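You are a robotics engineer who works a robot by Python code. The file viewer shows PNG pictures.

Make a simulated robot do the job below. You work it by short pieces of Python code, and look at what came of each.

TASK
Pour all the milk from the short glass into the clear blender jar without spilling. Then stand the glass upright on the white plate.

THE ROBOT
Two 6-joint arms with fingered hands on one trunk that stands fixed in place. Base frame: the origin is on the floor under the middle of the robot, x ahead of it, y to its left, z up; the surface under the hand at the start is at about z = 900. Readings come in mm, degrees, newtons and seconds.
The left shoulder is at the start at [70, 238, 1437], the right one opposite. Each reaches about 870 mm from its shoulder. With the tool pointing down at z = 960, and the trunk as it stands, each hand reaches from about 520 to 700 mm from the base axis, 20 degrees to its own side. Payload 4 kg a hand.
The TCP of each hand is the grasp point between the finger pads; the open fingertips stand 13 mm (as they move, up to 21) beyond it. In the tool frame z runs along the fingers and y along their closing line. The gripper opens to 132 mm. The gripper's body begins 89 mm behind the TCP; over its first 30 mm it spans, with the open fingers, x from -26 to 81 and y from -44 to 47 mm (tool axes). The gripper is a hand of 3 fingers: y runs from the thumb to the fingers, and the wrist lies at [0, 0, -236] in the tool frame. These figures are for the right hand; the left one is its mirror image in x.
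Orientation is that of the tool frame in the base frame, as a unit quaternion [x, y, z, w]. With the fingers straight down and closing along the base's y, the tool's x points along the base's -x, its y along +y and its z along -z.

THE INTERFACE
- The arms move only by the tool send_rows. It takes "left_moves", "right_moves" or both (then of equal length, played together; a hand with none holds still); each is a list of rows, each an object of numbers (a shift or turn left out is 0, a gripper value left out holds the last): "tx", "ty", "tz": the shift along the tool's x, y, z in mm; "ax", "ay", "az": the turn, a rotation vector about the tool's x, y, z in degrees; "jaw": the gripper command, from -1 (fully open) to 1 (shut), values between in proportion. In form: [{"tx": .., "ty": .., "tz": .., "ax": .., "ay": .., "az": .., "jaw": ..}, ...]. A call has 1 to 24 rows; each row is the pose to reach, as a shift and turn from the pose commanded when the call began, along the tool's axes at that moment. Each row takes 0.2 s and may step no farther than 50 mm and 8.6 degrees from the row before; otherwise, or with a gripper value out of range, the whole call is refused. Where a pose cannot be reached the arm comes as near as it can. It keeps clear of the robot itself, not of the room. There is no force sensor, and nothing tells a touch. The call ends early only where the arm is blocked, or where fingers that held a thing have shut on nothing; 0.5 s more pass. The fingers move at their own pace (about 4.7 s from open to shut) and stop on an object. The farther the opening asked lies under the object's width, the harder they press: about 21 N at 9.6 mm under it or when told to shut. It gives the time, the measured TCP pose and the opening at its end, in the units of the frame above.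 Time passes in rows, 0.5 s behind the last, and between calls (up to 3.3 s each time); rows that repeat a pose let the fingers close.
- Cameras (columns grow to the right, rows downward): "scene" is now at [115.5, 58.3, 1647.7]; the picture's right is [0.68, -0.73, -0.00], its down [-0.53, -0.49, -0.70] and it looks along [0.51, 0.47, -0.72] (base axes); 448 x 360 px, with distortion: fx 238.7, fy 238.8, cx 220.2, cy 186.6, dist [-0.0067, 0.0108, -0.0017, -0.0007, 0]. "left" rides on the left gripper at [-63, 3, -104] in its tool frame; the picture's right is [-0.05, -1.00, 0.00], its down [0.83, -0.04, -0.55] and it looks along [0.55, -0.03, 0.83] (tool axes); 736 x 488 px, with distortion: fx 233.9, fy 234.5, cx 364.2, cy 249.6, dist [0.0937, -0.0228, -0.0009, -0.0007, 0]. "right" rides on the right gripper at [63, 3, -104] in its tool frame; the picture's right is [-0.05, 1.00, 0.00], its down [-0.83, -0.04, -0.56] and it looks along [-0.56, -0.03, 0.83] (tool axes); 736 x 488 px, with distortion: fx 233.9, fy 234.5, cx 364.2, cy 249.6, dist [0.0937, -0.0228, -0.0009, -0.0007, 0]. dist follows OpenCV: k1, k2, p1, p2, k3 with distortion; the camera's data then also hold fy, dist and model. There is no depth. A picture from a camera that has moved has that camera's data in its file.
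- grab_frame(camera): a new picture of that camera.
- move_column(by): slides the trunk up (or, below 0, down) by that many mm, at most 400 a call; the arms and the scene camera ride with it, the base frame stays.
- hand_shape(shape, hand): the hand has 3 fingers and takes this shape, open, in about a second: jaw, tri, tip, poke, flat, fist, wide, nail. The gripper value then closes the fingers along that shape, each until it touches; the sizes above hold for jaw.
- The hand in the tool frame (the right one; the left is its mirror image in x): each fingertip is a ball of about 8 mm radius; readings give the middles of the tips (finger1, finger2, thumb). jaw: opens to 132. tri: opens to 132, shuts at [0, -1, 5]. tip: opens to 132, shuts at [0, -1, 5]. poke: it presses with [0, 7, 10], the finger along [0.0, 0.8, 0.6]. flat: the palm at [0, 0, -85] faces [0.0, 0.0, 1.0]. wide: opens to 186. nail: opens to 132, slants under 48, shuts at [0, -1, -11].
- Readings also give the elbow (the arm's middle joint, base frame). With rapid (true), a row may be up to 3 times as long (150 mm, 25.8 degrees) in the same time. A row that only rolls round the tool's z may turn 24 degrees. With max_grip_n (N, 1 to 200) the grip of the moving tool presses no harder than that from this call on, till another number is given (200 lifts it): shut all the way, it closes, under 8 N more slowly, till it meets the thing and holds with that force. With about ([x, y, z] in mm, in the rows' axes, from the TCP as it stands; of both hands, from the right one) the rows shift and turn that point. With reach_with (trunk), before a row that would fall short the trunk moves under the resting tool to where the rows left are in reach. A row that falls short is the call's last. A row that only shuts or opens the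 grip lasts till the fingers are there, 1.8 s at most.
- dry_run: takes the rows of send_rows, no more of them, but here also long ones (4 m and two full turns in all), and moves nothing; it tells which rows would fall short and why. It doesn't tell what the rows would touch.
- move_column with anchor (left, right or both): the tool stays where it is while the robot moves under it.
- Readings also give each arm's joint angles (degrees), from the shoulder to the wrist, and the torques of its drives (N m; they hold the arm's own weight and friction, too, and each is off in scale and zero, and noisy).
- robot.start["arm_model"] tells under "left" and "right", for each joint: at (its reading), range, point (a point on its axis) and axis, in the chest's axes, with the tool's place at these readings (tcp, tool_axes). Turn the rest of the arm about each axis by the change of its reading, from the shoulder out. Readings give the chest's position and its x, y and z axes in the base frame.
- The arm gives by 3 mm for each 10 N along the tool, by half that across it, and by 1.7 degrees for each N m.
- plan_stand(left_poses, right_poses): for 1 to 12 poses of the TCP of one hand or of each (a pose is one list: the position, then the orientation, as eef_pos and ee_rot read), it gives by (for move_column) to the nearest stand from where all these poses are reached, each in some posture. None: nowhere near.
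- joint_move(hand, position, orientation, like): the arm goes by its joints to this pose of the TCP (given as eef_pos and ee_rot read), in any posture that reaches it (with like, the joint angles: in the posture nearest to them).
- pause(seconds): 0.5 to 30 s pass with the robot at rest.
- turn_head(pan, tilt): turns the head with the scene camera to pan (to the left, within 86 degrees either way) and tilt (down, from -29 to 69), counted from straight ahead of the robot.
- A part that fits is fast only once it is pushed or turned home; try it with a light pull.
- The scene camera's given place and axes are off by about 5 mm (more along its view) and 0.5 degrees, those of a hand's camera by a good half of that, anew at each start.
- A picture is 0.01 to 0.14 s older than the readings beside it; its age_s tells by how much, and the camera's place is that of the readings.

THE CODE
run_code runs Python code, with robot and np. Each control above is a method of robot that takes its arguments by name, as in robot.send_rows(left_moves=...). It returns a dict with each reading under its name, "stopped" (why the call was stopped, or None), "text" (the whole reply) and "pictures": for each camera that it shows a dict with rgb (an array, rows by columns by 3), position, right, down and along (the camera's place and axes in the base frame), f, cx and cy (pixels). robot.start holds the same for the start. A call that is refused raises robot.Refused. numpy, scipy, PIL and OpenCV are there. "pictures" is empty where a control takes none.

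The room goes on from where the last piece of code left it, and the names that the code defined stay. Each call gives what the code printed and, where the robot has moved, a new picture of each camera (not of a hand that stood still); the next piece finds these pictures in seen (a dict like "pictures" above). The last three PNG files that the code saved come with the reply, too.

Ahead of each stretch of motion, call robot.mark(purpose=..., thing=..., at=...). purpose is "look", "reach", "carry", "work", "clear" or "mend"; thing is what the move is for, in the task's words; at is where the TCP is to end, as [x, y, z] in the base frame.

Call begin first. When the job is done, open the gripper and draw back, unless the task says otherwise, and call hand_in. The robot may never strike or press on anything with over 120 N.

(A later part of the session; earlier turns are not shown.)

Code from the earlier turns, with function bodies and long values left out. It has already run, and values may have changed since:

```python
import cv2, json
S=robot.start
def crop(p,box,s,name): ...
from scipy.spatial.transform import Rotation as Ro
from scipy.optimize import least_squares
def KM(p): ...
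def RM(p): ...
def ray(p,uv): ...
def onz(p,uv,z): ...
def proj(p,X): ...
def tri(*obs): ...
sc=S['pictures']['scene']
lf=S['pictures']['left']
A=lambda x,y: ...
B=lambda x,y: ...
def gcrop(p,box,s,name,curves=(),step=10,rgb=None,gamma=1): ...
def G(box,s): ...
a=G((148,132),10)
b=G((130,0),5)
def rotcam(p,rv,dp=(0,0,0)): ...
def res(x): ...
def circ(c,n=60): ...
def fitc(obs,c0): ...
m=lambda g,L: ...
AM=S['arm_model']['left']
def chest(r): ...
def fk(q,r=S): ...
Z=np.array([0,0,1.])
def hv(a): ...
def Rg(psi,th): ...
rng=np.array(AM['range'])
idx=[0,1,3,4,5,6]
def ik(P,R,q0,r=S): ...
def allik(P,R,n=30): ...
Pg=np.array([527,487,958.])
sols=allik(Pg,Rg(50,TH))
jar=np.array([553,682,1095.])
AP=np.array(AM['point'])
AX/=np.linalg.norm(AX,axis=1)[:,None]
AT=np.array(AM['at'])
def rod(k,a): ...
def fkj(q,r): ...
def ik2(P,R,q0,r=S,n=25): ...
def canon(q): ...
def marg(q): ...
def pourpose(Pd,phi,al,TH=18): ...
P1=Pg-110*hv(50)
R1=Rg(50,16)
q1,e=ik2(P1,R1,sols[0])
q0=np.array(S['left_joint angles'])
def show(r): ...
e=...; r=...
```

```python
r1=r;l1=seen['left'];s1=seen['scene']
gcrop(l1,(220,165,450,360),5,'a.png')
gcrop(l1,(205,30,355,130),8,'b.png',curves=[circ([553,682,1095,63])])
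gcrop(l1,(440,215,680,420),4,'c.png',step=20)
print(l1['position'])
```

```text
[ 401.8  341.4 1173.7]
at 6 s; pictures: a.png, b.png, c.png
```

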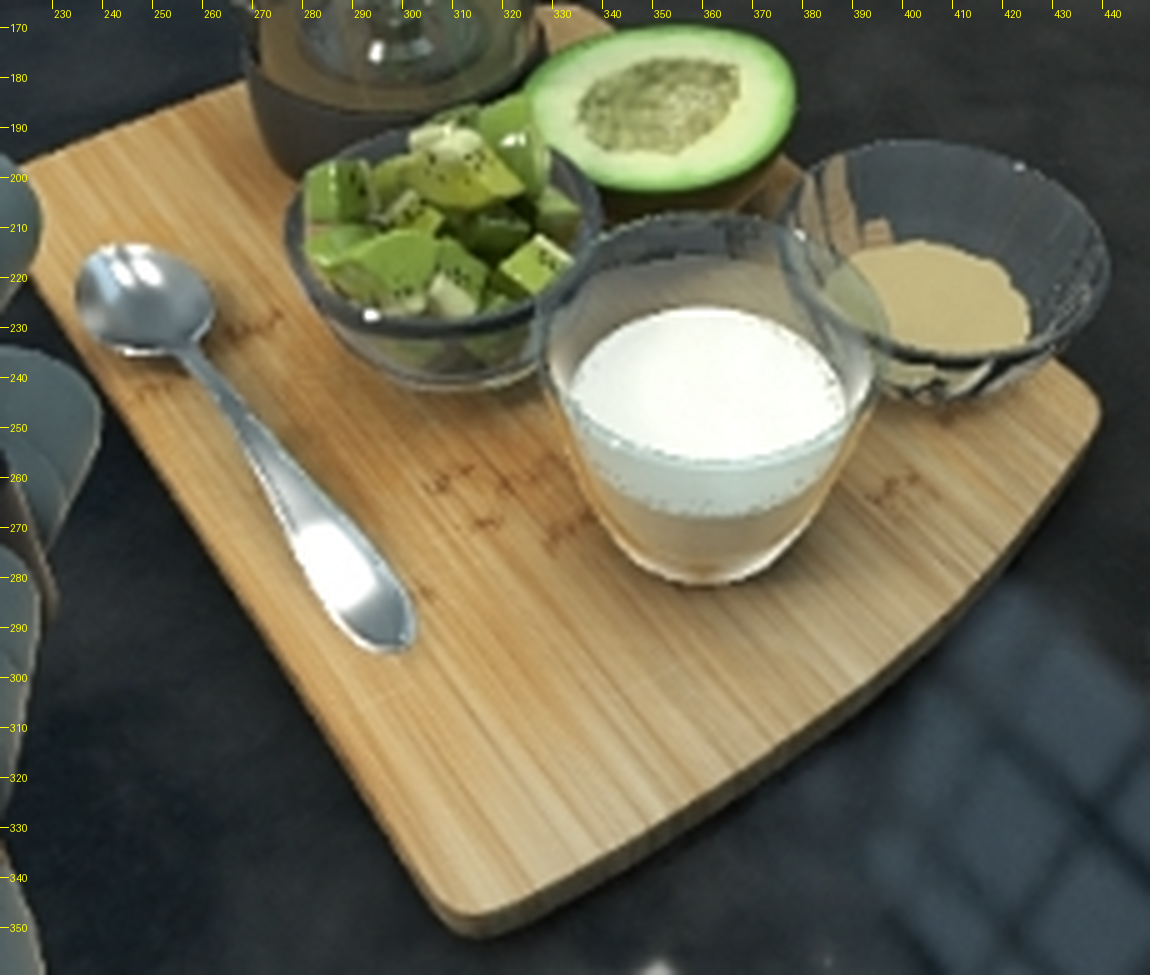

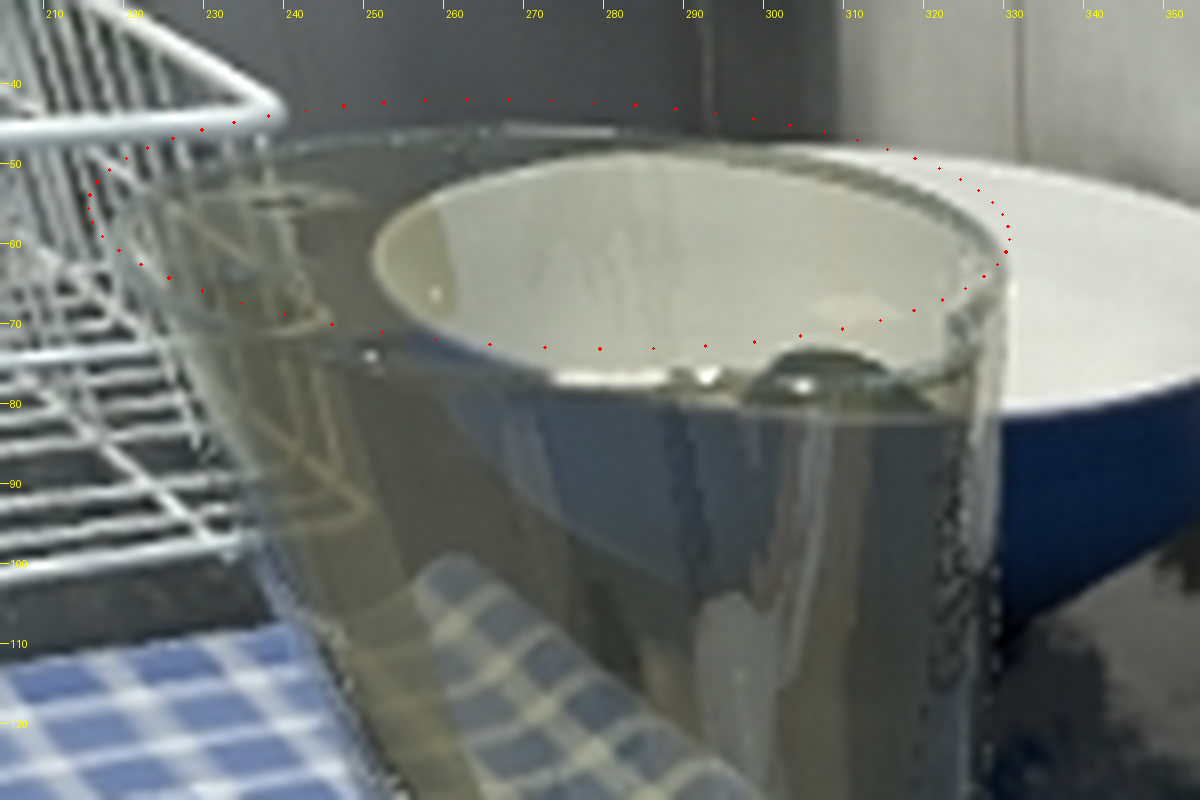

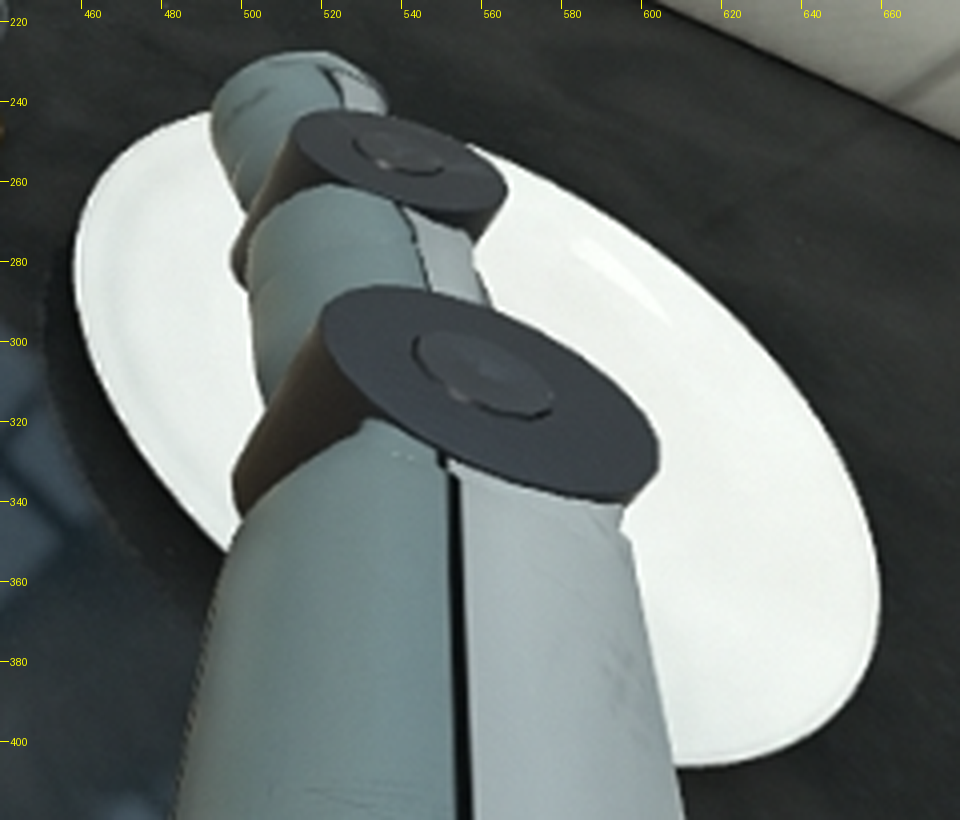

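```python
c=G((220,165),5);d_=G((205,30),8);e_=G((440,215),4)
def adj(p,x):
    M=RM(p).T;return rotcam(p,M@x[:3],M@x[3:6])
cams={'s':sc,'0':lf,'1':l1}
PTS={'spend':{'s':a(443,870),'0':b(1143,474),'1':c(403,650)},
 'FR':{'s':a(517,1018),'0':b(1297,550),'1':c(467,913)},
 'cloth':{'s':(119,188),'0':(182,134),'1':(142,182)},
 'knot':{'0':b(1038,352),'1':c(440,486)},
 'knot2':{'0':b(1088,350),'1':c(487,523)},
 'BR':{'s':a(890,655),'1':c(1100,410)}}
CIR={'glass':({'s':m(a,[(510,660),(710,650),(610,572),(610,735),(540,600),(680,595)]),'0':m(b,[(1042,110),(1312,110),(1175,300),(1060,0),(1290,0),(1085,245),(1270,240)]),'1':m(c,[(533,325),(890,335),(705,212),(710,468),(600,237),(810,235),(590,432),(830,435)])},[527,487,985,38]),
'milk':({'0':m(b,[(1068,130),(1288,130),(1175,285),(1097,0),(1257,0)]),'1':m(c,[(705,307),(708,515),(568,395),(848,410),(620,330),(795,335)])},[527,487,960,33]),
'kiwi':({'0':m(b,[(743,140),(1015,210),(900,362),(800,5),(920,5),(800,300)]),'1':m(c,[(284,235),(603,220),(430,338),(330,308),(570,162),(380,135)])},[510,577,965,41]),
'honey':({'s':m(a,[(655,550),(870,570),(755,480),(775,655)]),'1':m(c,[(778,225),(1110,265),(925,140),(965,365),(1050,180),(850,325),(1070,328)])},[613,490,965,42]),
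'jar':({'s':m(a,[(275,78),(450,175),(400,105),(150,130),(135,180)]),'0':m(b,[(55,25),(170,115),(330,170),(420,148),(483,87),(518,10)]),'1':m(d_,[(520,123),(300,145),(750,142),(920,190),(1005,260),(620,385),(370,360),(170,305),(110,240)])},[553,682,1090,61]),
'plate':({'s':[A(*q) for q in [(641,540),(952,575),(770,432),(820,682)]],'1':m(e_,[(208,112),(110,160),(74,260),(120,410),(226,551),(470,145),(700,285),(830,445),(880,605),(830,720),(690,766)])},[660,318,915,100])}
def unpack(x):
    C={k:adj(p,x[:6] if k[0]=='s' else x[6:12]) for k,p in cams.items()}
    P={k:x[12+3*i:15+3*i] for i,k in enumerate(PTS)};o=12+3*len(PTS)
    Q={k:x[o+4*i:o+4+4*i] for i,k in enumerate(CIR)};return C,P,Q
def cdist(p,cc,L):
    W=proj(p,circ(cc,120));D=np.roll(W,-1,0)-W;out=[]
    for uv in L:
        v=np.array(uv)-W;t=np.clip((v*D).sum(1)/(D*D).sum(1),0,1);dd=np.linalg.norm(v-t[:,None]*D,axis=1);i=dd.argmin()
        out.append(dd[i]*np.sign(D[i,0]*v[i,1]-D[i,1]*v[i,0]))
    return out
def res(x):
    C,P,Q=unpack(x);r=[]
    for k,o in PTS.items():
        for ck,uv in o.items(): r+=list(proj(C[ck],P[k])[0]-uv)
    for k,(o,_) in CIR.items():
        for ck,L in o.items(): r+=cdist(C[ck],Q[k],L)
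    return np.r_[np.array(r)/.7,x[:3]/.35,x[3:6]/3.5,x[6:9]/.2,x[9:12]/2]
def solve():
    x0=np.r_[np.zeros(12),np.concatenate([tri(*[(cams[k],uv) for k,uv in o.items()])[0] for o in PTS.values()]),np.concatenate([v[1] for v in CIR.values()])]
    s=least_squares(res,x0,loss='soft_l1',diff_step=None,max_nfev=40);C,P,Q=unpack(s.x)
    print(np.round(s.x[:12],2).tolist(),s.fun.std());print(P);print(Q);return s.x,C,P,Q
xs,C,P,Q=solve()
print('FR bottom',[onz(C['1'],c(470,938),z) for z in (895,900,905)])
print('glass base front',[(z,np.linalg.norm(onz(C['1'],c(705,586),z)[:2]-Q['glass'][:2])) for z in (910,915,920)])
g=Q['glass']
gcrop(C['1'],(205,30,450,300),4,'a.png',curves=[circ(v) for v in Q.values()]+[circ([g[0],g[1],P['knot'][2],29])])
```

```text
[0.08, 0.35, -0.1, 3.8, -1.07, -2.04, -0.12, -0.03, -0.06, -0.26, -1.55, 2.09] 0.7394269511199751
{'spend': array([443.7, 495.4, 917.3]), 'FR': array([423.7, 433.7, 915.9]), 'cloth': array([348.5, 861.2, 902.3]), 'knot': array([476.8, 535.3, 913.9]), 'knot2': array([479.1, 516.4, 915.4]), 'BR': array([640.4, 440.8, 919.7])}
{'glass': array([529. , 487. , 982.6,  40. ]), 'milk': array([530.1, 487.2, 954.9,  34.7]), 'kiwi': array([511.4, 578.6, 959.5,  41.9]), 'honey': array([615.3, 491.2, 961.5,  45. ]), 'jar': array([ 553. ,  683.2, 1090.7,   62.6]), 'plate': array([664.5, 307.2, 924.8,  98.4])}
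FR bottom [array([423.5, 436.1, 895. ]), array([423.2, 434.5, 900. ]), array([422.8, 432.8, 905. ])]
glass base front [(910, np.float64(23.270161362172225)), (915, np.float64(26.440763983769262)), (920, np.float64(29.614732245310893))]
at 6 s; pictures: a.png
```

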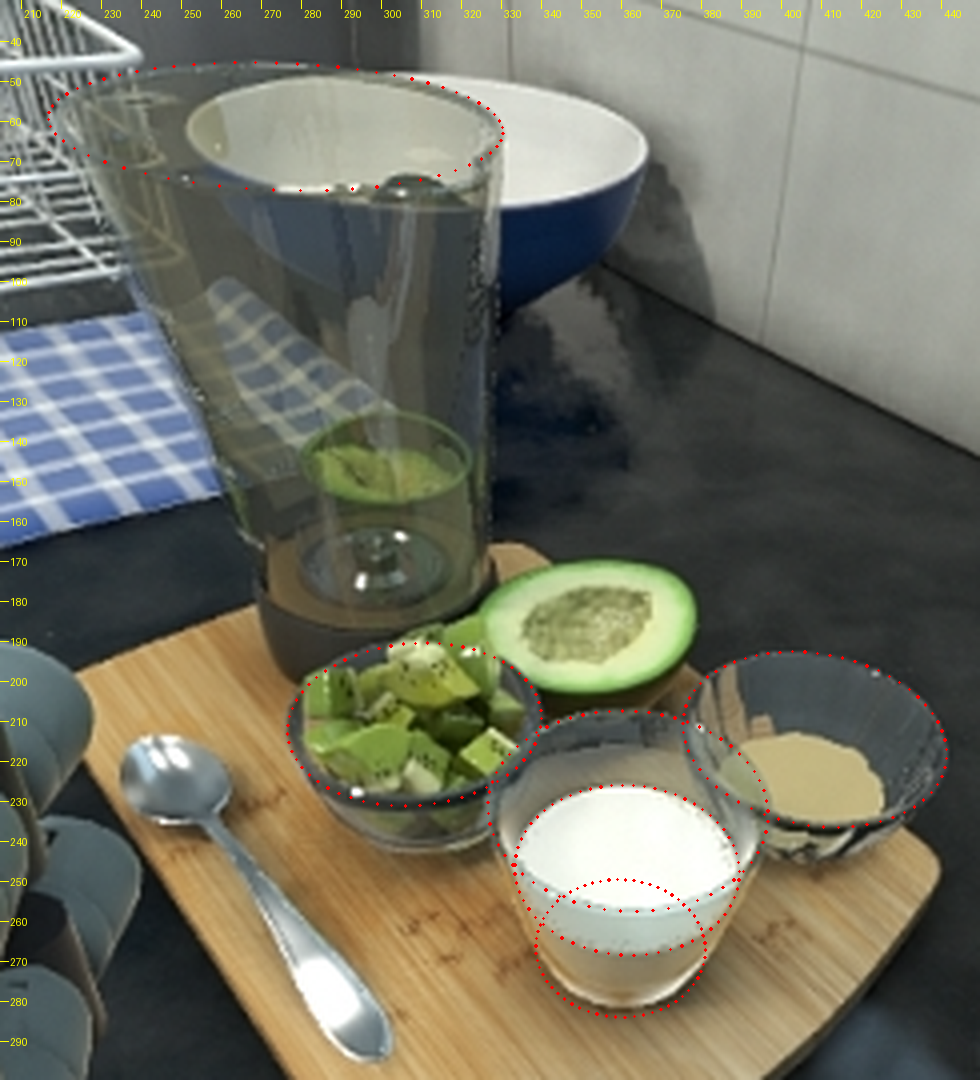

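```python
def pose(r): return np.array(r['left_eef_pos'],float),Ro.from_quat(r['left_ee_rot']).as_matrix()
def rows_for(poses,base):
    P0,R0=base;rows=[]
    for it in poses:
        t=R0.T@(it[0]-P0);w=Ro.from_matrix(R0.T@it[1]).as_rotvec(degrees=True)
        row=dict(zip(('tx','ty','tz','ax','ay','az'),map(float,np.r_[t,w])))
        if len(it)>2 and it[2] is not None: row['jaw']=float(it[2])
        rows.append(row)
    return rows
def ease(t): return .5-.5*np.cos(np.pi*t)
def slerp(Ra,Rb,t): return Ra@Ro.from_rotvec(t*Ro.from_matrix(Ra.T@Rb).as_rotvec()).as_matrix()
def line(a_,b_,n,jaw=None): return [(a_[0]+(b_[0]-a_[0])*ease(i/n),slerp(a_[1],b_[1],ease(i/n)),jaw) for i in range(1,n+1)]
JW=lambda w:1-2*w/132
log=[]
def go(poses,base=None,**k):
    global r
    r=robot.send_rows(left_moves=rows_for(poses,base or pose(r)),**k);log.append(r);show(r);return r
gl=Q['glass'].copy()
P2=np.r_[gl[:2],965]-55*hv(50)
robot.mark(purpose='reach',thing='short glass of milk',at=P2.tolist())
r2=go(line(pose(r),(P2,Rg(50,16)),9,JW(100)))
print(r2['pictures'].keys())
```

```text
stopped None
clock 8.4
left_eef_pos [491.7, 443.2, 962.9]
left_ee_rot [-0.339, 0.725, 0.251, 0.544]
left_gripper_width 97.8
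left_fingertips [[-12.7, 58.1, 4.8], [11.7, 58.9, 5.3], [-0.6, -59.1, 4.0]]
left_joint angles [-10.9, 5.2, 0.0, 90.6, 107.7, 48.8, 0.1]
left_joint torques [5.18, 3.11, -0.61, 6.41, -0.55, -0.01, 0.0]
left_elbow [39.2, 267.8, 1114.9]
chest position [4.7, 1.3, 1436.0]
dict_keys([])
at 8 s; pictures: scene, left
```

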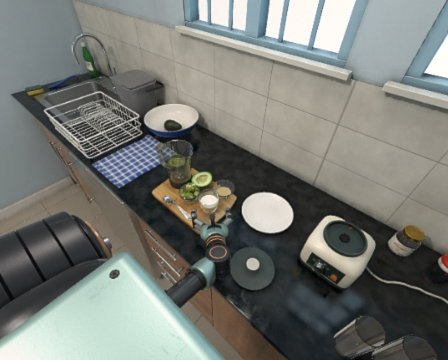

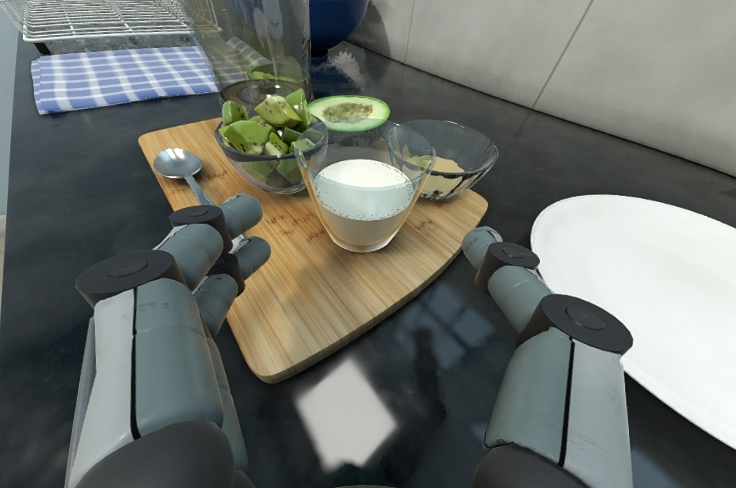

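```python
l2_=robot.grab_frame(camera='left');print({k:v for k,v in l2_.items() if k!='pictures'});l2p=l2_['pictures']['left']
print(l2p['position'],seen['left']['position'])
c2=adj(l2p,xs[6:12]);Pn,Rn=pose(r)
tips=Pn+np.array(r['left_fingertips'])@Rn.T
gcrop(c2,(205,85,515,275),4,'a.png',curves=[circ(Q[k]) for k in('glass','milk','kiwi','honey')]+[tips,circ([gl[0],gl[1],915,27])])
gcrop(c2,(280,105,510,265),6,'b.png')
gcrop(c2,(496,170,736,440),4,'c.png',curves=[circ(Q['plate'],120)],gamma=2)
```

```text
{'stopped': None, 'text': 'taken', 'taken': ''}
[ 436.7  381.3 1053.2] [ 436.7  381.3 1053.2]
at 8 s; pictures: a.png, b.png, c.png
```

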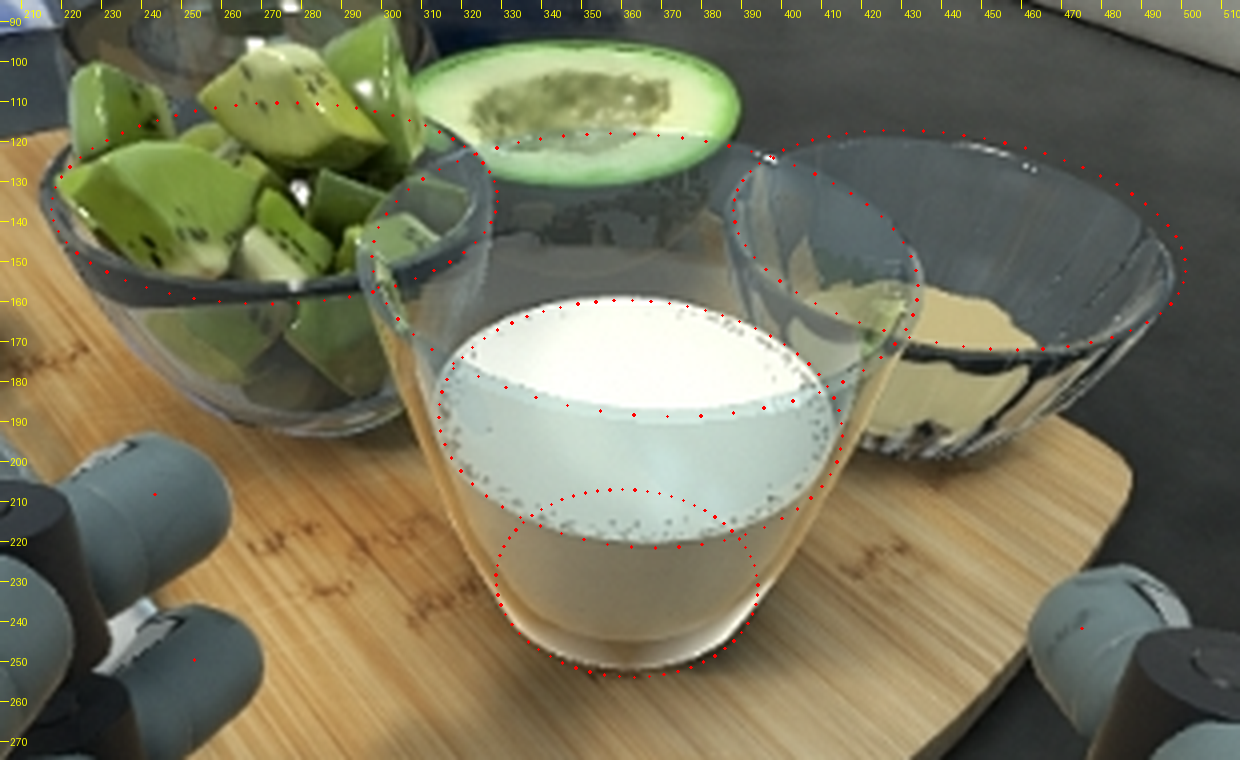

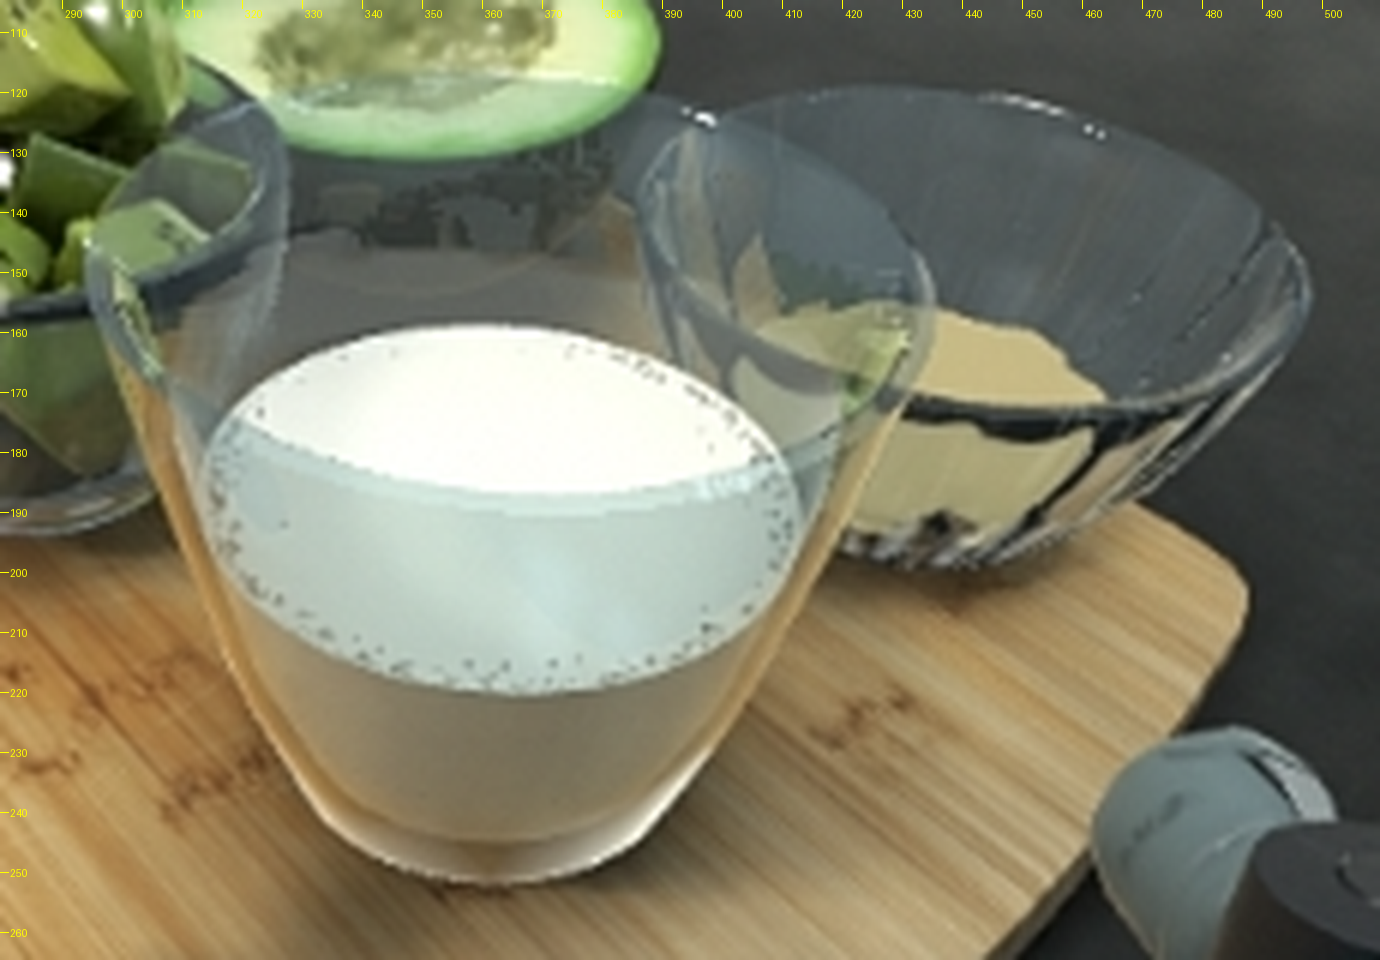

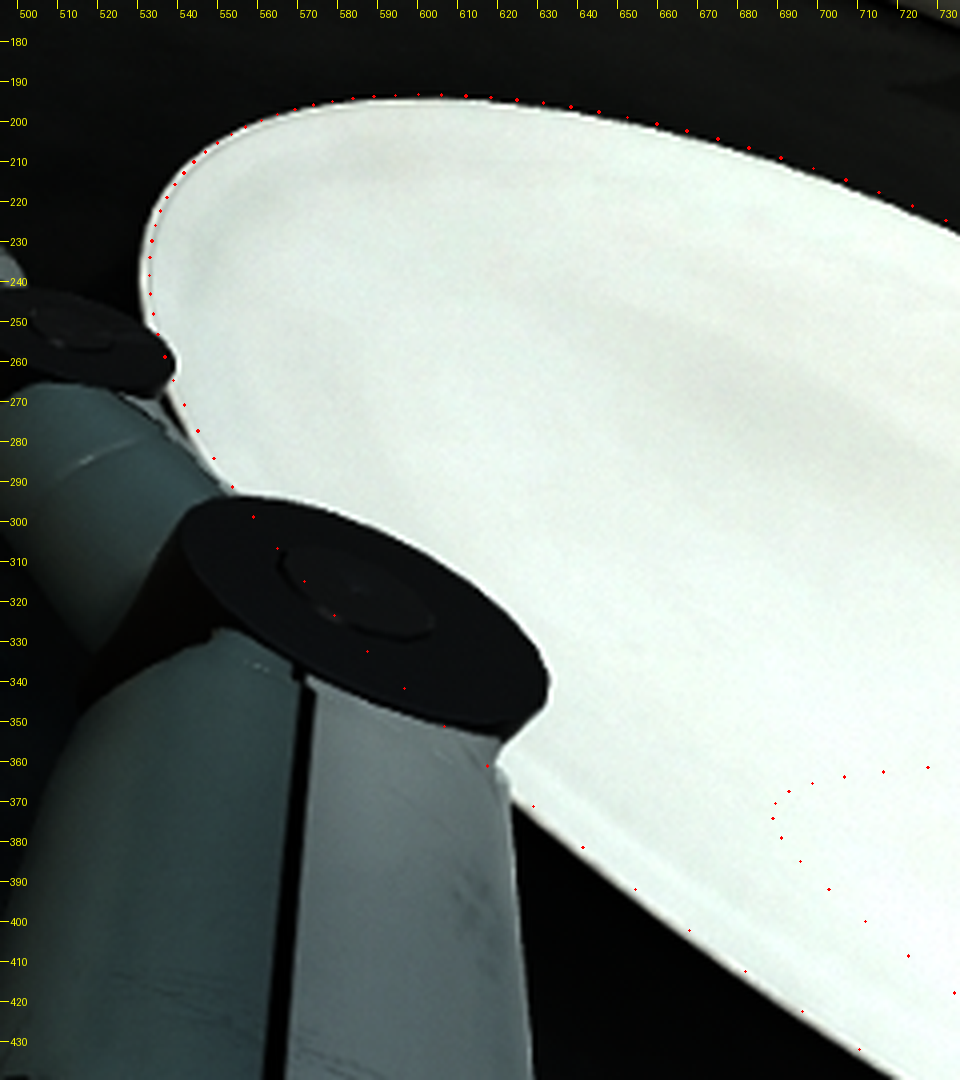

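```python
f_=G((280,105),6);g_=G((205,85),4);h_=G((496,170),4)
cams['2']=l2p
CIR['glass'][0]['2']=m(f_,[(84,265),(937,305),(470,73),(570,516),(690,108),(860,203),(240,455),(800,470),(170,145)])
CIR['milk'][0]['2']=m(f_,[(200,490),(805,510),(480,323),(520,696),(300,358),(690,372),(300,632),(720,640)])
CIR['honey'][0]['2']=m(f_,[(636,205),(1312,290),(880,85),(1150,143),(1080,420),(740,115),(1240,382)])
CIR['kiwi'][0]['2']=m(g_,[(39,195),(497,195),(210,306),(90,278),(400,283),(450,128)])
CIR['plate'][0]['2']=m(h_,[(139,280),(200,150),(430,98),(700,137),(950,230),(515,805),(700,950),(890,1072)])
PTS['BR']['2']=g_(1132,478);PTS['FR']['2']=(267,378);PTS['knot']['2']=g_(272,540);PTS['knot2']['2']=g_(343,589);PTS['cloth']['2']=(39,114)
xs,C,P,Q=solve();gl=Q['glass'].copy()
for k,uv in enumerate([(166,497),(206,660),(1092,632)]):
    o,dd=ray(C['2'],g_(*uv));v=o+dd*((tips[k]-o)@dd)-tips[k];print('tip off (tool)',Rn.T@v)
Rgr=Rg(50,16)
for back in (0,2,4):
    Pgr=np.r_[gl[:2],952]-back*hv(50)
    for w in (59,52,45):
        T=Pgr+np.array([[-12,w,5],[12,w,5],[0,-w,4]])@Rgr.T
        print(back,w,'f',(T-gl[:3])@hv(50),'z',T[:,2],'kiwi',round(np.linalg.norm(T[0,:2]-Q['kiwi'][:2])-Q['kiwi'][3]-8.5,1),'honey',round(np.linalg.norm(T[2,:2]-Q['honey'][:2])-Q['honey'][3]-9.5,1))
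```

```text
[0.08, 0.4, -0.1, 3.14, -0.97, -2.67, -0.21, -0.17, 0.06, -0.02, -2.46, 3.16] 0.9380849472751224
{'spend': array([443.5, 495.4, 919. ]), 'FR': array([424.1, 434.3, 911.5]), 'cloth': array([348.4, 859.7, 904.2]), 'knot': array([475.8, 534.5, 918. ]), 'knot2': array([479.9, 516.1, 916.9]), 'BR': array([646. , 444. , 912.8])}
{'glass': array([528.1, 487. , 983. ,  40.5]), 'milk': array([528.7, 487.2, 957.1,  34.1]), 'kiwi': array([510.3, 577.6, 960.7,  42.3]), 'honey': array([619.5, 495.7, 956.4,  46.1]), 'jar': array([ 552.8,  682.2, 1090.7,   62.3]), 'plate': array([668. , 308.1, 920.8,  99.6])}
tip off (tool) [-0.1 -1.4  0.8]
tip off (tool) [-0.4 -1.6  1.1]
tip off (tool) [-0.3 -0.5 -0.1]
0 59 f [8.1 1.5 3.8] z [962.2 939.1 950.9] kiwi 0.7 honey 6.3
0 52 f [8.1 1.5 3.8] z [962.2 939.1 950.9] kiwi 2.9 honey 7.3
0 45 f [8.1 1.5 3.8] z [962.2 939.1 950.9] kiwi 5.8 honey 9.0
2 59 f [ 6.1 -0.5  1.8] z [962.2 939.1 950.9] kiwi 2.6 honey 8.3
2 52 f [ 6.1 -0.5  1.8] z [962.2 939.1 950.9] kiwi 4.7 honey 9.2
2 45 f [ 6.1 -0.5  1.8] z [962.2 939.1 950.9] kiwi 7.6 honey 11.0
4 59 f [ 4.1 -2.5 -0.2] z [962.2 939.1 950.9] kiwi 4.6 honey 10.3
4 52 f [ 4.1 -2.5 -0.2] z [962.2 939.1 950.9] kiwi 6.6 honey 11.2
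4 45 f [ 4.1 -2.5 -0.2] z [962.2 939.1 950.9] kiwi 9.4 honey 12.9
at 8 s; pictures: none, as the robot has not moved
```

```python
PSI=53;Rgr=Rg(PSI,16);Pgr=np.r_[gl[:2],953]-2.5*hv(PSI)+.8*hv(PSI+90)
robot.mark(purpose='reach',thing='short glass of milk',at=Pgr.tolist())
r3=go(line(pose(r),(Pgr,Rgr),6,JW(92)))
```

```text
stopped None
clock 10.1
left_eef_pos [526.1, 485.4, 954.1]
left_ee_rot [-0.356, 0.714, 0.27, 0.538]
left_gripper_width 90.9
left_fingertips [[-11.8, 54.3, 4.9], [12.6, 53.9, 4.8], [0.2, -55.1, 4.1]]
left_joint angles [-2.4, 9.2, 0.0, 79.6, 109.6, 49.9, 3.4]
left_joint torques [7.28, 4.03, -0.5, 5.91, -0.55, 0.09, 0.0]
left_elbow [87.2, 291.0, 1115.9]
chest position [4.8, 1.4, 1436.0]
at 10 s; pictures: scene, left
```

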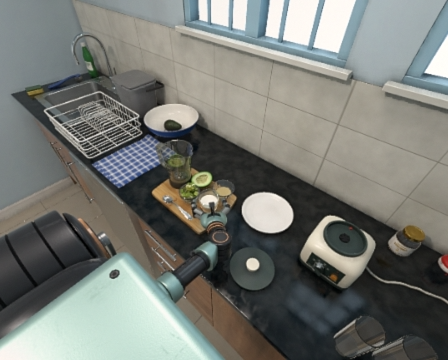

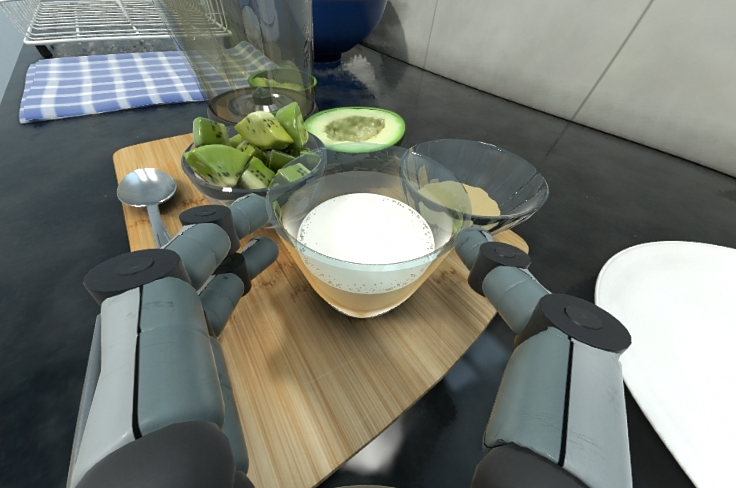

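```python
l3=seen['left'];c3=adj(l3,xs[6:12]);Pn,Rn=pose(r);tips=Pn+np.array(r['left_fingertips'])@Rn.T
gcrop(c3,(170,95,560,330),3.5,'a.png',curves=[circ(Q[k]) for k in('glass','milk','kiwi','honey')]+[tips,circ([gl[0],gl[1],916,27])],step=20)
print((tips-gl[:3])@np.c_[hv(PSI),hv(PSI+90),Z])
```

```text
[[  5.4  54.9 -18.8]
 [ -1.4  54.5 -42.2]
 [  1.5 -54.5 -30.4]]
at 10 s; pictures: a.png
```

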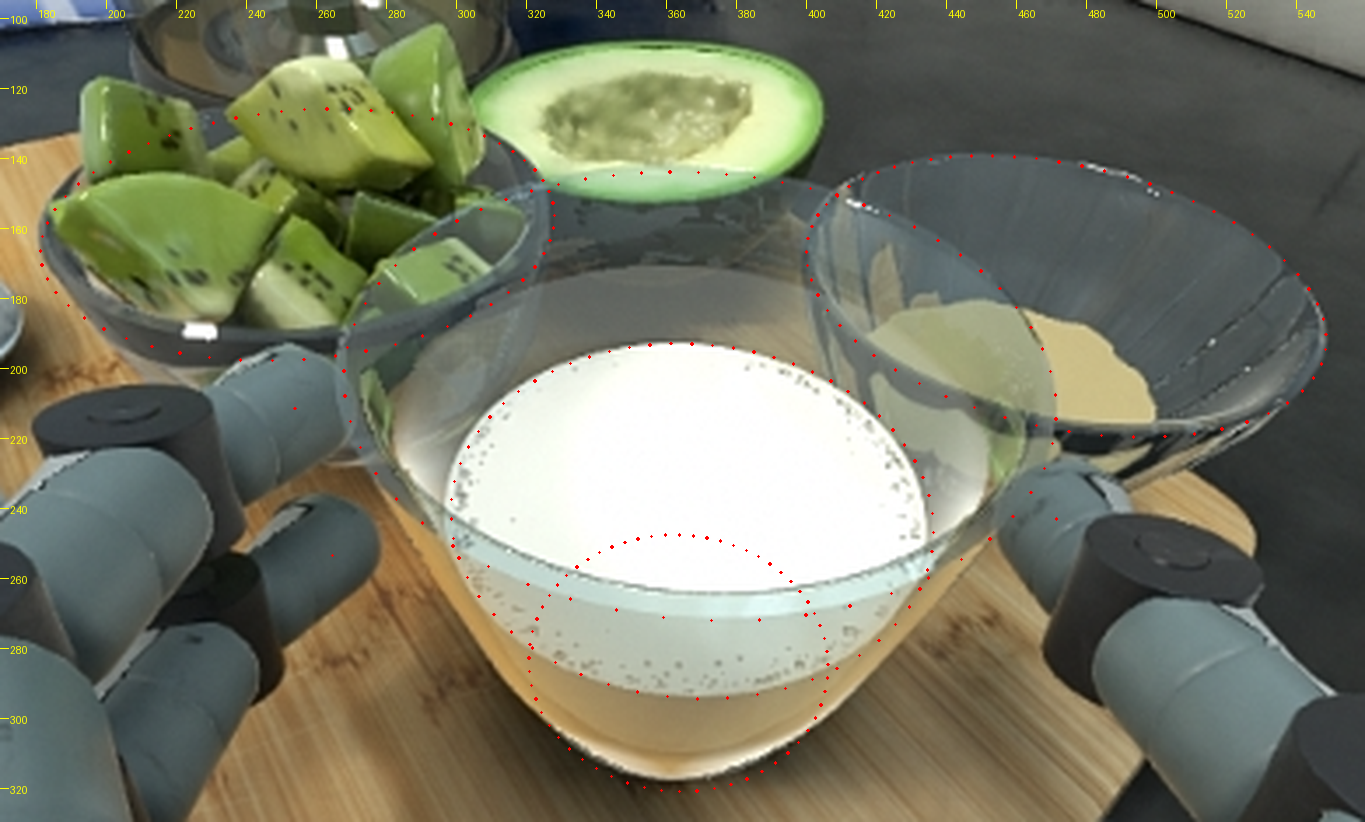

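```python
robot.mark(purpose='reach',thing='short glass of milk',at=Pgr.tolist())
r=r4=robot.send_rows(left_moves=[{'jaw':1}],max_grip_n=14);show(r)
```

```text
stopped None
clock 12.2
left_eef_pos [526.3, 485.2, 953.8]
left_ee_rot [-0.357, 0.714, 0.271, 0.538]
left_gripper_width 63.6
left_fingertips [[-12.7, 42.1, 5.1], [11.7, 36.7, 4.4], [-0.3, -41.8, 4.1]]
left_joint angles [-2.4, 9.2, 0.0, 79.6, 109.6, 49.9, 3.3]
left_joint torques [7.76, 4.42, -0.45, 5.96, -0.73, 0.03, 0.08]
left_elbow [87.2, 291.0, 1115.9]
chest position [4.8, -0.4, 1435.7]
at 12 s; pictures: scene, left
```

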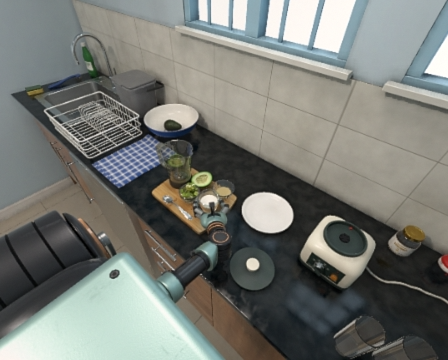

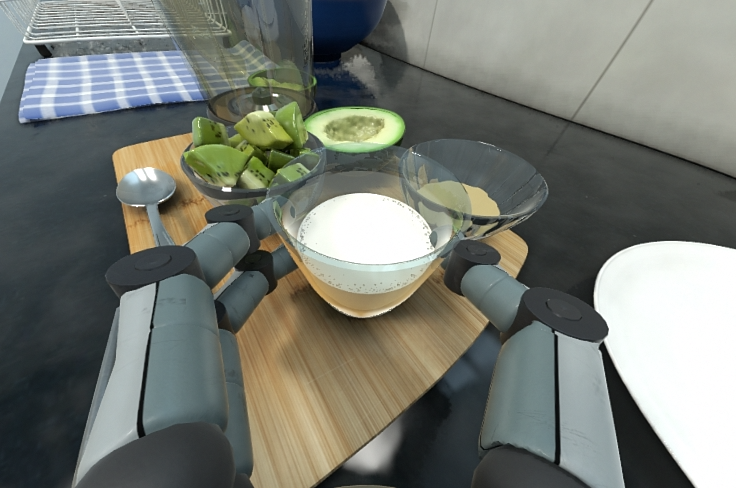

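```python
l4=seen['left'];Pg4,Rg4=pose(r4)
c_t=Rg4.T@(gl[:3]-Pg4);Ug=Rg4.T@np.c_[hv(PSI),hv(PSI+90),Z]   # glass axes f,s,u in the tool frame
J=Q['jar'].copy();PHI=-58
def upright(psi): return np.c_[hv(psi),hv(psi+90),Z]@Ug.T
from scipy.interpolate import PchipInterpolator as PC
PD=PC([0,35,50,65,90,115],[18,25,21,13,-6,-24]);LZ=PC([0,20,38,60,80,115],[88,76,60,42,32,30]);LO=PC([0,20,35,115],[22,10,6,6])
def pp(al):
    Pd=float(PD(al));lip=c_t+Ug@(40*hv(PHI));R=rod(hv(Pd+90),np.radians(al))@upright(Pd-PHI)
    return J[:3]-float(LO(al))*hv(Pd)+Z*float(LZ(al))-R@lip,R
def seg(a_,b_,ra,rb,n=6): return [np.r_[np.array(a_)+(np.array(b_)-a_)*t,ra+(rb-ra)*t] for t in np.linspace(0,1,n)]
def handsph():
    H=[]
    for x_,sg in((-12,1),(12,1),(0,-1)):
        H+=seg([x_,sg*45,5],[x_,sg*56,-17],10,16)+seg([x_,sg*56,-17],[x_,sg*64,-48],16,18)+seg([x_,sg*64,-48],[x_,sg*32,-98],18,20)
    H+=seg([0,0,-120],[0,0,-236],50,50)+[np.array([-66,3,-106,26])]
    for h,rr in((0,40.5),(-15,38.5),(-30,36.5),(-48,33),(-67,28)):
        H+=[np.r_[c_t+Ug@(rr*hv(t)+h*Z),0] for t in range(0,360,10)]
    return np.array(H)
def jarpts():
    return np.vstack([circ([J[0],J[1],J[2]-h,J[3]-h*.11],90) for h in range(0,170,10)]+[np.array([J[:3]+hv(t)*q for q in range(60,115,5) for t in range(100,150,10)])])
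def clr(P_,R_):
    H=handsph();W=P_+H[:,:3]@R_.T;D=np.linalg.norm(W[:,None]-jarpts()[None],axis=2).min(1)-H[:,3];return round(D[H[:,3]>0].min()),round(D[H[:,3]==0].min())
def check(poses,every=1):
    q=np.array(r['left_joint angles']);pr=pose(r)
    for i,it in enumerate(poses):
        q,e=ik2(it[0],it[1],q,r)
        if i%every==0 or i==len(poses)-1: print(i,it[0],q,round(e,1),'marg',round(marg(q)),'clr',clr(it[0],it[1]),'step',round(np.linalg.norm(it[0]-pr[0])),round(np.degrees(Ro.from_matrix(pr[1].T@it[1]).magnitude()),1))
        pr=it
Pe,Re=pp(0)
def bez(Cs,t):
    Cs=[np.array(x,float) for x in Cs]
    while len(Cs)>1: Cs=[u+(v-u)*t for u,v in zip(Cs,Cs[1:])]
    return Cs[0]
Pm=np.array([522,575,1150.])
n=16
lift=[(bez([Pg4,Pg4+[-3,-4,130],[522,495,1148],Pm],ease(i/n)),upright(PSI+(70-PSI)*ease(np.clip((i/n-.25)/.75,0,1)))) for i in range(1,n+1)]
check(lift+[pp(al) for al in (0,10,20,30,38,45,55,65,75,85,95,105,115)])
print(robot.dry_run(left_moves=rows_for(lift+[pp(al) for al in (0,20,38,55,70,85,100,115)],pose(r)))['text'])
```

```text
0 [526.2 485.1 957.5] [ -2.1   9.5   0.   79.5 110.1  50.    2.9] 0.0 marg 32 clr (114, 105) step 4 0.0
1 [526.  484.8 968.4] [ -2.8   9.8   0.   82.2 112.   50.7   0.4] 0.3 marg 33 clr (113, 104) step 11 0.0
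2 [525.6 484.6 985.3] [ -3.6  10.3   0.   86.2 114.9  52.1  -3.2] 0.0 marg 33 clr (112, 103) step 17 0.0
3 [ 525.1  484.7 1006.7] [ -4.5  11.1   0.   90.9 118.3  54.   -7.5] 0.0 marg 34 clr (109, 100) step 21 0.0
4 [ 524.5  485.7 1030.8] [ -4.9  12.1   0.   95.6 121.7  56.5 -11.8] 0.0 marg 35 clr (106, 97) step 24 0.3
5 [ 524.   488.  1055.5] [ -4.7  13.1   0.   99.8 124.7  59.8 -15.7] 0.0 marg 36 clr (102, 92) step 25 0.8
6 [ 523.5  492.2 1079. ] [ -3.9  14.2   0.  103.1 127.2  63.4 -18.8] 0.0 marg 37 clr (97, 89) step 24 1.4
7 [ 523.   498.6 1099.9] [ -2.6  15.5   0.  105.3 129.1  67.2 -21.1] 0.0 marg 35 clr (95, 86) step 22 1.8
8 [ 522.7  507.4 1117.1] [ -0.9  16.9   0.  106.4 130.7  70.7 -22.5] 0.0 marg 33 clr (93, 80) step 19 2.1
9 [ 522.4  518.4 1130.3] [  0.8  18.5   0.  106.6 131.9  73.8 -23.1] 0.0 marg 32 clr (89, 72) step 17 2.2
10 [ 522.2  530.9 1139.4] [  2.4  20.2   0.  105.9 133.1  76.3 -23. ] 0.0 marg 31 clr (83, 63) step 16 2.2
11 [ 522.1  544.  1145.1] [  3.9  21.9   0.  104.6 134.   78.2 -22.4] 0.0 marg 30 clr (77, 52) step 14 2.1
12 [ 522.   556.2 1148.2] [  5.1  23.3   0.  103.2 134.9  79.4 -21.6] 0.0 marg 29 clr (71, 42) step 13 1.8
13 [ 522.   566.2 1149.5] [  6.   24.4   0.  101.8 135.5  80.2 -20.9] 0.3 marg 28 clr (66, 35) step 10 1.4
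14 [ 522.   572.7 1149.9] [  6.6  25.1   0.  100.8 135.9  80.5 -20.4] 0.1 marg 28 clr (62, 30) step 7 0.8
15 [ 522.  575. 1150.] [  6.8  25.3   0.  100.5 136.   80.6 -20.2] 0.0 marg 28 clr (61, 29) step 2 0.3
16 [ 492.9  660.7 1149.5] [  5.2  38.7   0.   94.4 146.7  82.  -11.5] 0.0 marg 17 clr (48, 21) step 90 6.0
17 [ 497.   657.4 1151.8] [ 12.9  35.5   0.   90.3 147.4  88.7 -23.9] 0.2 marg 17 clr (44, 22) step 6 10.8
18 [ 499.7  656.2 1153.5] [ 19.3  33.6   0.   85.7 148.4  93.8 -34.5] 0.1 marg 16 clr (39, 21) step 3 10.2
19 [ 501.7  656.3 1153.6] [ 24.9  32.3   0.   80.5 148.9  97.7 -44.3] 0.1 marg 15 clr (33, 18) step 2 10.0
20 [ 502.   656.6 1153.3] [ 28.8  31.6   0.   76.2 149.1 100.1 -51.9] 0.0 marg 15 clr (28, 16) step 1 8.0
21 [ 501.8  658.6 1153.3] [ 31.1  31.6   0.   73.5 149.8 101.3 -59.1] 0.0 marg 14 clr (24, 15) step 2 7.3
22 [ 502.5  663.  1153.5] [ 33.9  31.5   0.   69.8 150.1 101.9 -69.8] 0.0 marg 13 clr (19, 18) step 4 10.8
23 [ 504.4  669.  1154.9] [ 35.7  31.6   0.   67.  149.7 101.4 -81.5] 0.0 marg 14 clr (16, 23) step 6 11.6
24 [ 508.2  675.6 1156.6] [ 36.8  31.4   0.   64.9 148.4  99.7 -93.7] 0.0 marg 15 clr (14, 29) step 8 12.3
25 [ 514.   681.7 1161.1] [  37.    31.1    0.    64.2  146.3   97.4 -106.2] 0.0 marg 18 clr (17, 35) step 9 12.8
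26 [ 521.4  685.5 1165.4] [  36.9   30.3    0.    63.4  142.9   94.7 -117.7] 0.0 marg 20 clr (20, 43) step 9 12.5
27 [ 529.8  687.1 1168.6] [  36.    29.3    0.    63.3  138.8   91.4 -128.1] 0.0 marg 24 clr (24, 50) step 9 12.3
28 [ 538.4  686.4 1170.8] [  34.1   28.3    0.    64.2  134.4   87.5 -137.4] 0.0 marg 27 clr (28, 52) step 9 12.2
every row is in reach
left fingertips at the last pose, as now bent (base frame): [[570.0, 704.0, 1195.0], [547.0, 705.0, 1204.0], [515.0, 677.0, 1138.0]]
at 12 s; pictures: scene
```

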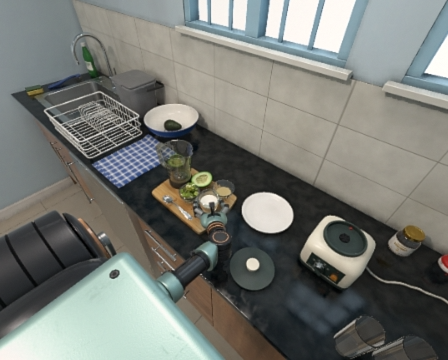

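```python
robot.mark(purpose='carry',thing='short glass of milk',at=Pm.tolist())
r5=go(lift)
```

```text
stopped None
clock 16.6
left_eef_pos [523.5, 575.0, 1151.2]
left_ee_rot [-0.46, 0.653, 0.347, 0.491]
left_gripper_width 63.6
left_fingertips [[-12.7, 42.1, 5.1], [11.7, 36.7, 4.4], [-0.3, -41.8, 4.1]]
left_joint angles [6.4, 25.3, 0.0, 101.7, 136.1, 81.3, -20.3]
left_joint torques [10.74, 7.78, -0.26, 6.26, -1.39, -0.54, 0.09]
left_elbow [135.4, 375.5, 1151.7]
chest position [3.4, 1.2, 1435.0]
at 17 s; pictures: scene, left
```

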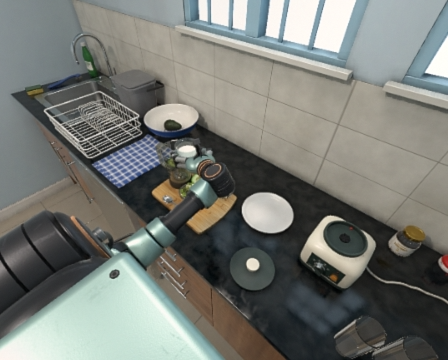

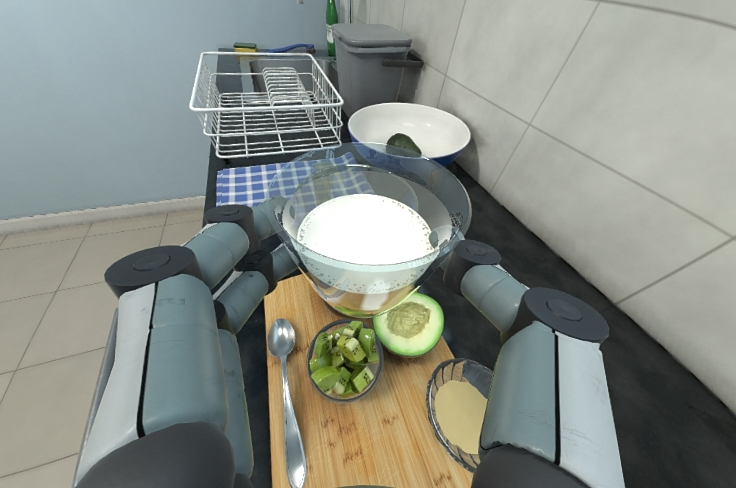

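```python
l5=seen['left'];c5=adj(l5,xs[6:12])
def glasscurves(rr):
    P_,R_=pose(rr);return [P_+(c_t+circ([0,0,h,q])@Ug.T)@R_.T for h,q in((0,40.5),(-67,27))]
gcrop(c5,(230,120,500,340),5,'a.png',curves=glasscurves(r)+[circ(J,40)],step=20,gamma=.75)
gcrop(adj(seen['scene'],xs[:6]),(145,120,255,240),8,'b.png',curves=[circ(J,24)],gamma=.8)
```

```text
at 17 s; pictures: a.png, b.png
```

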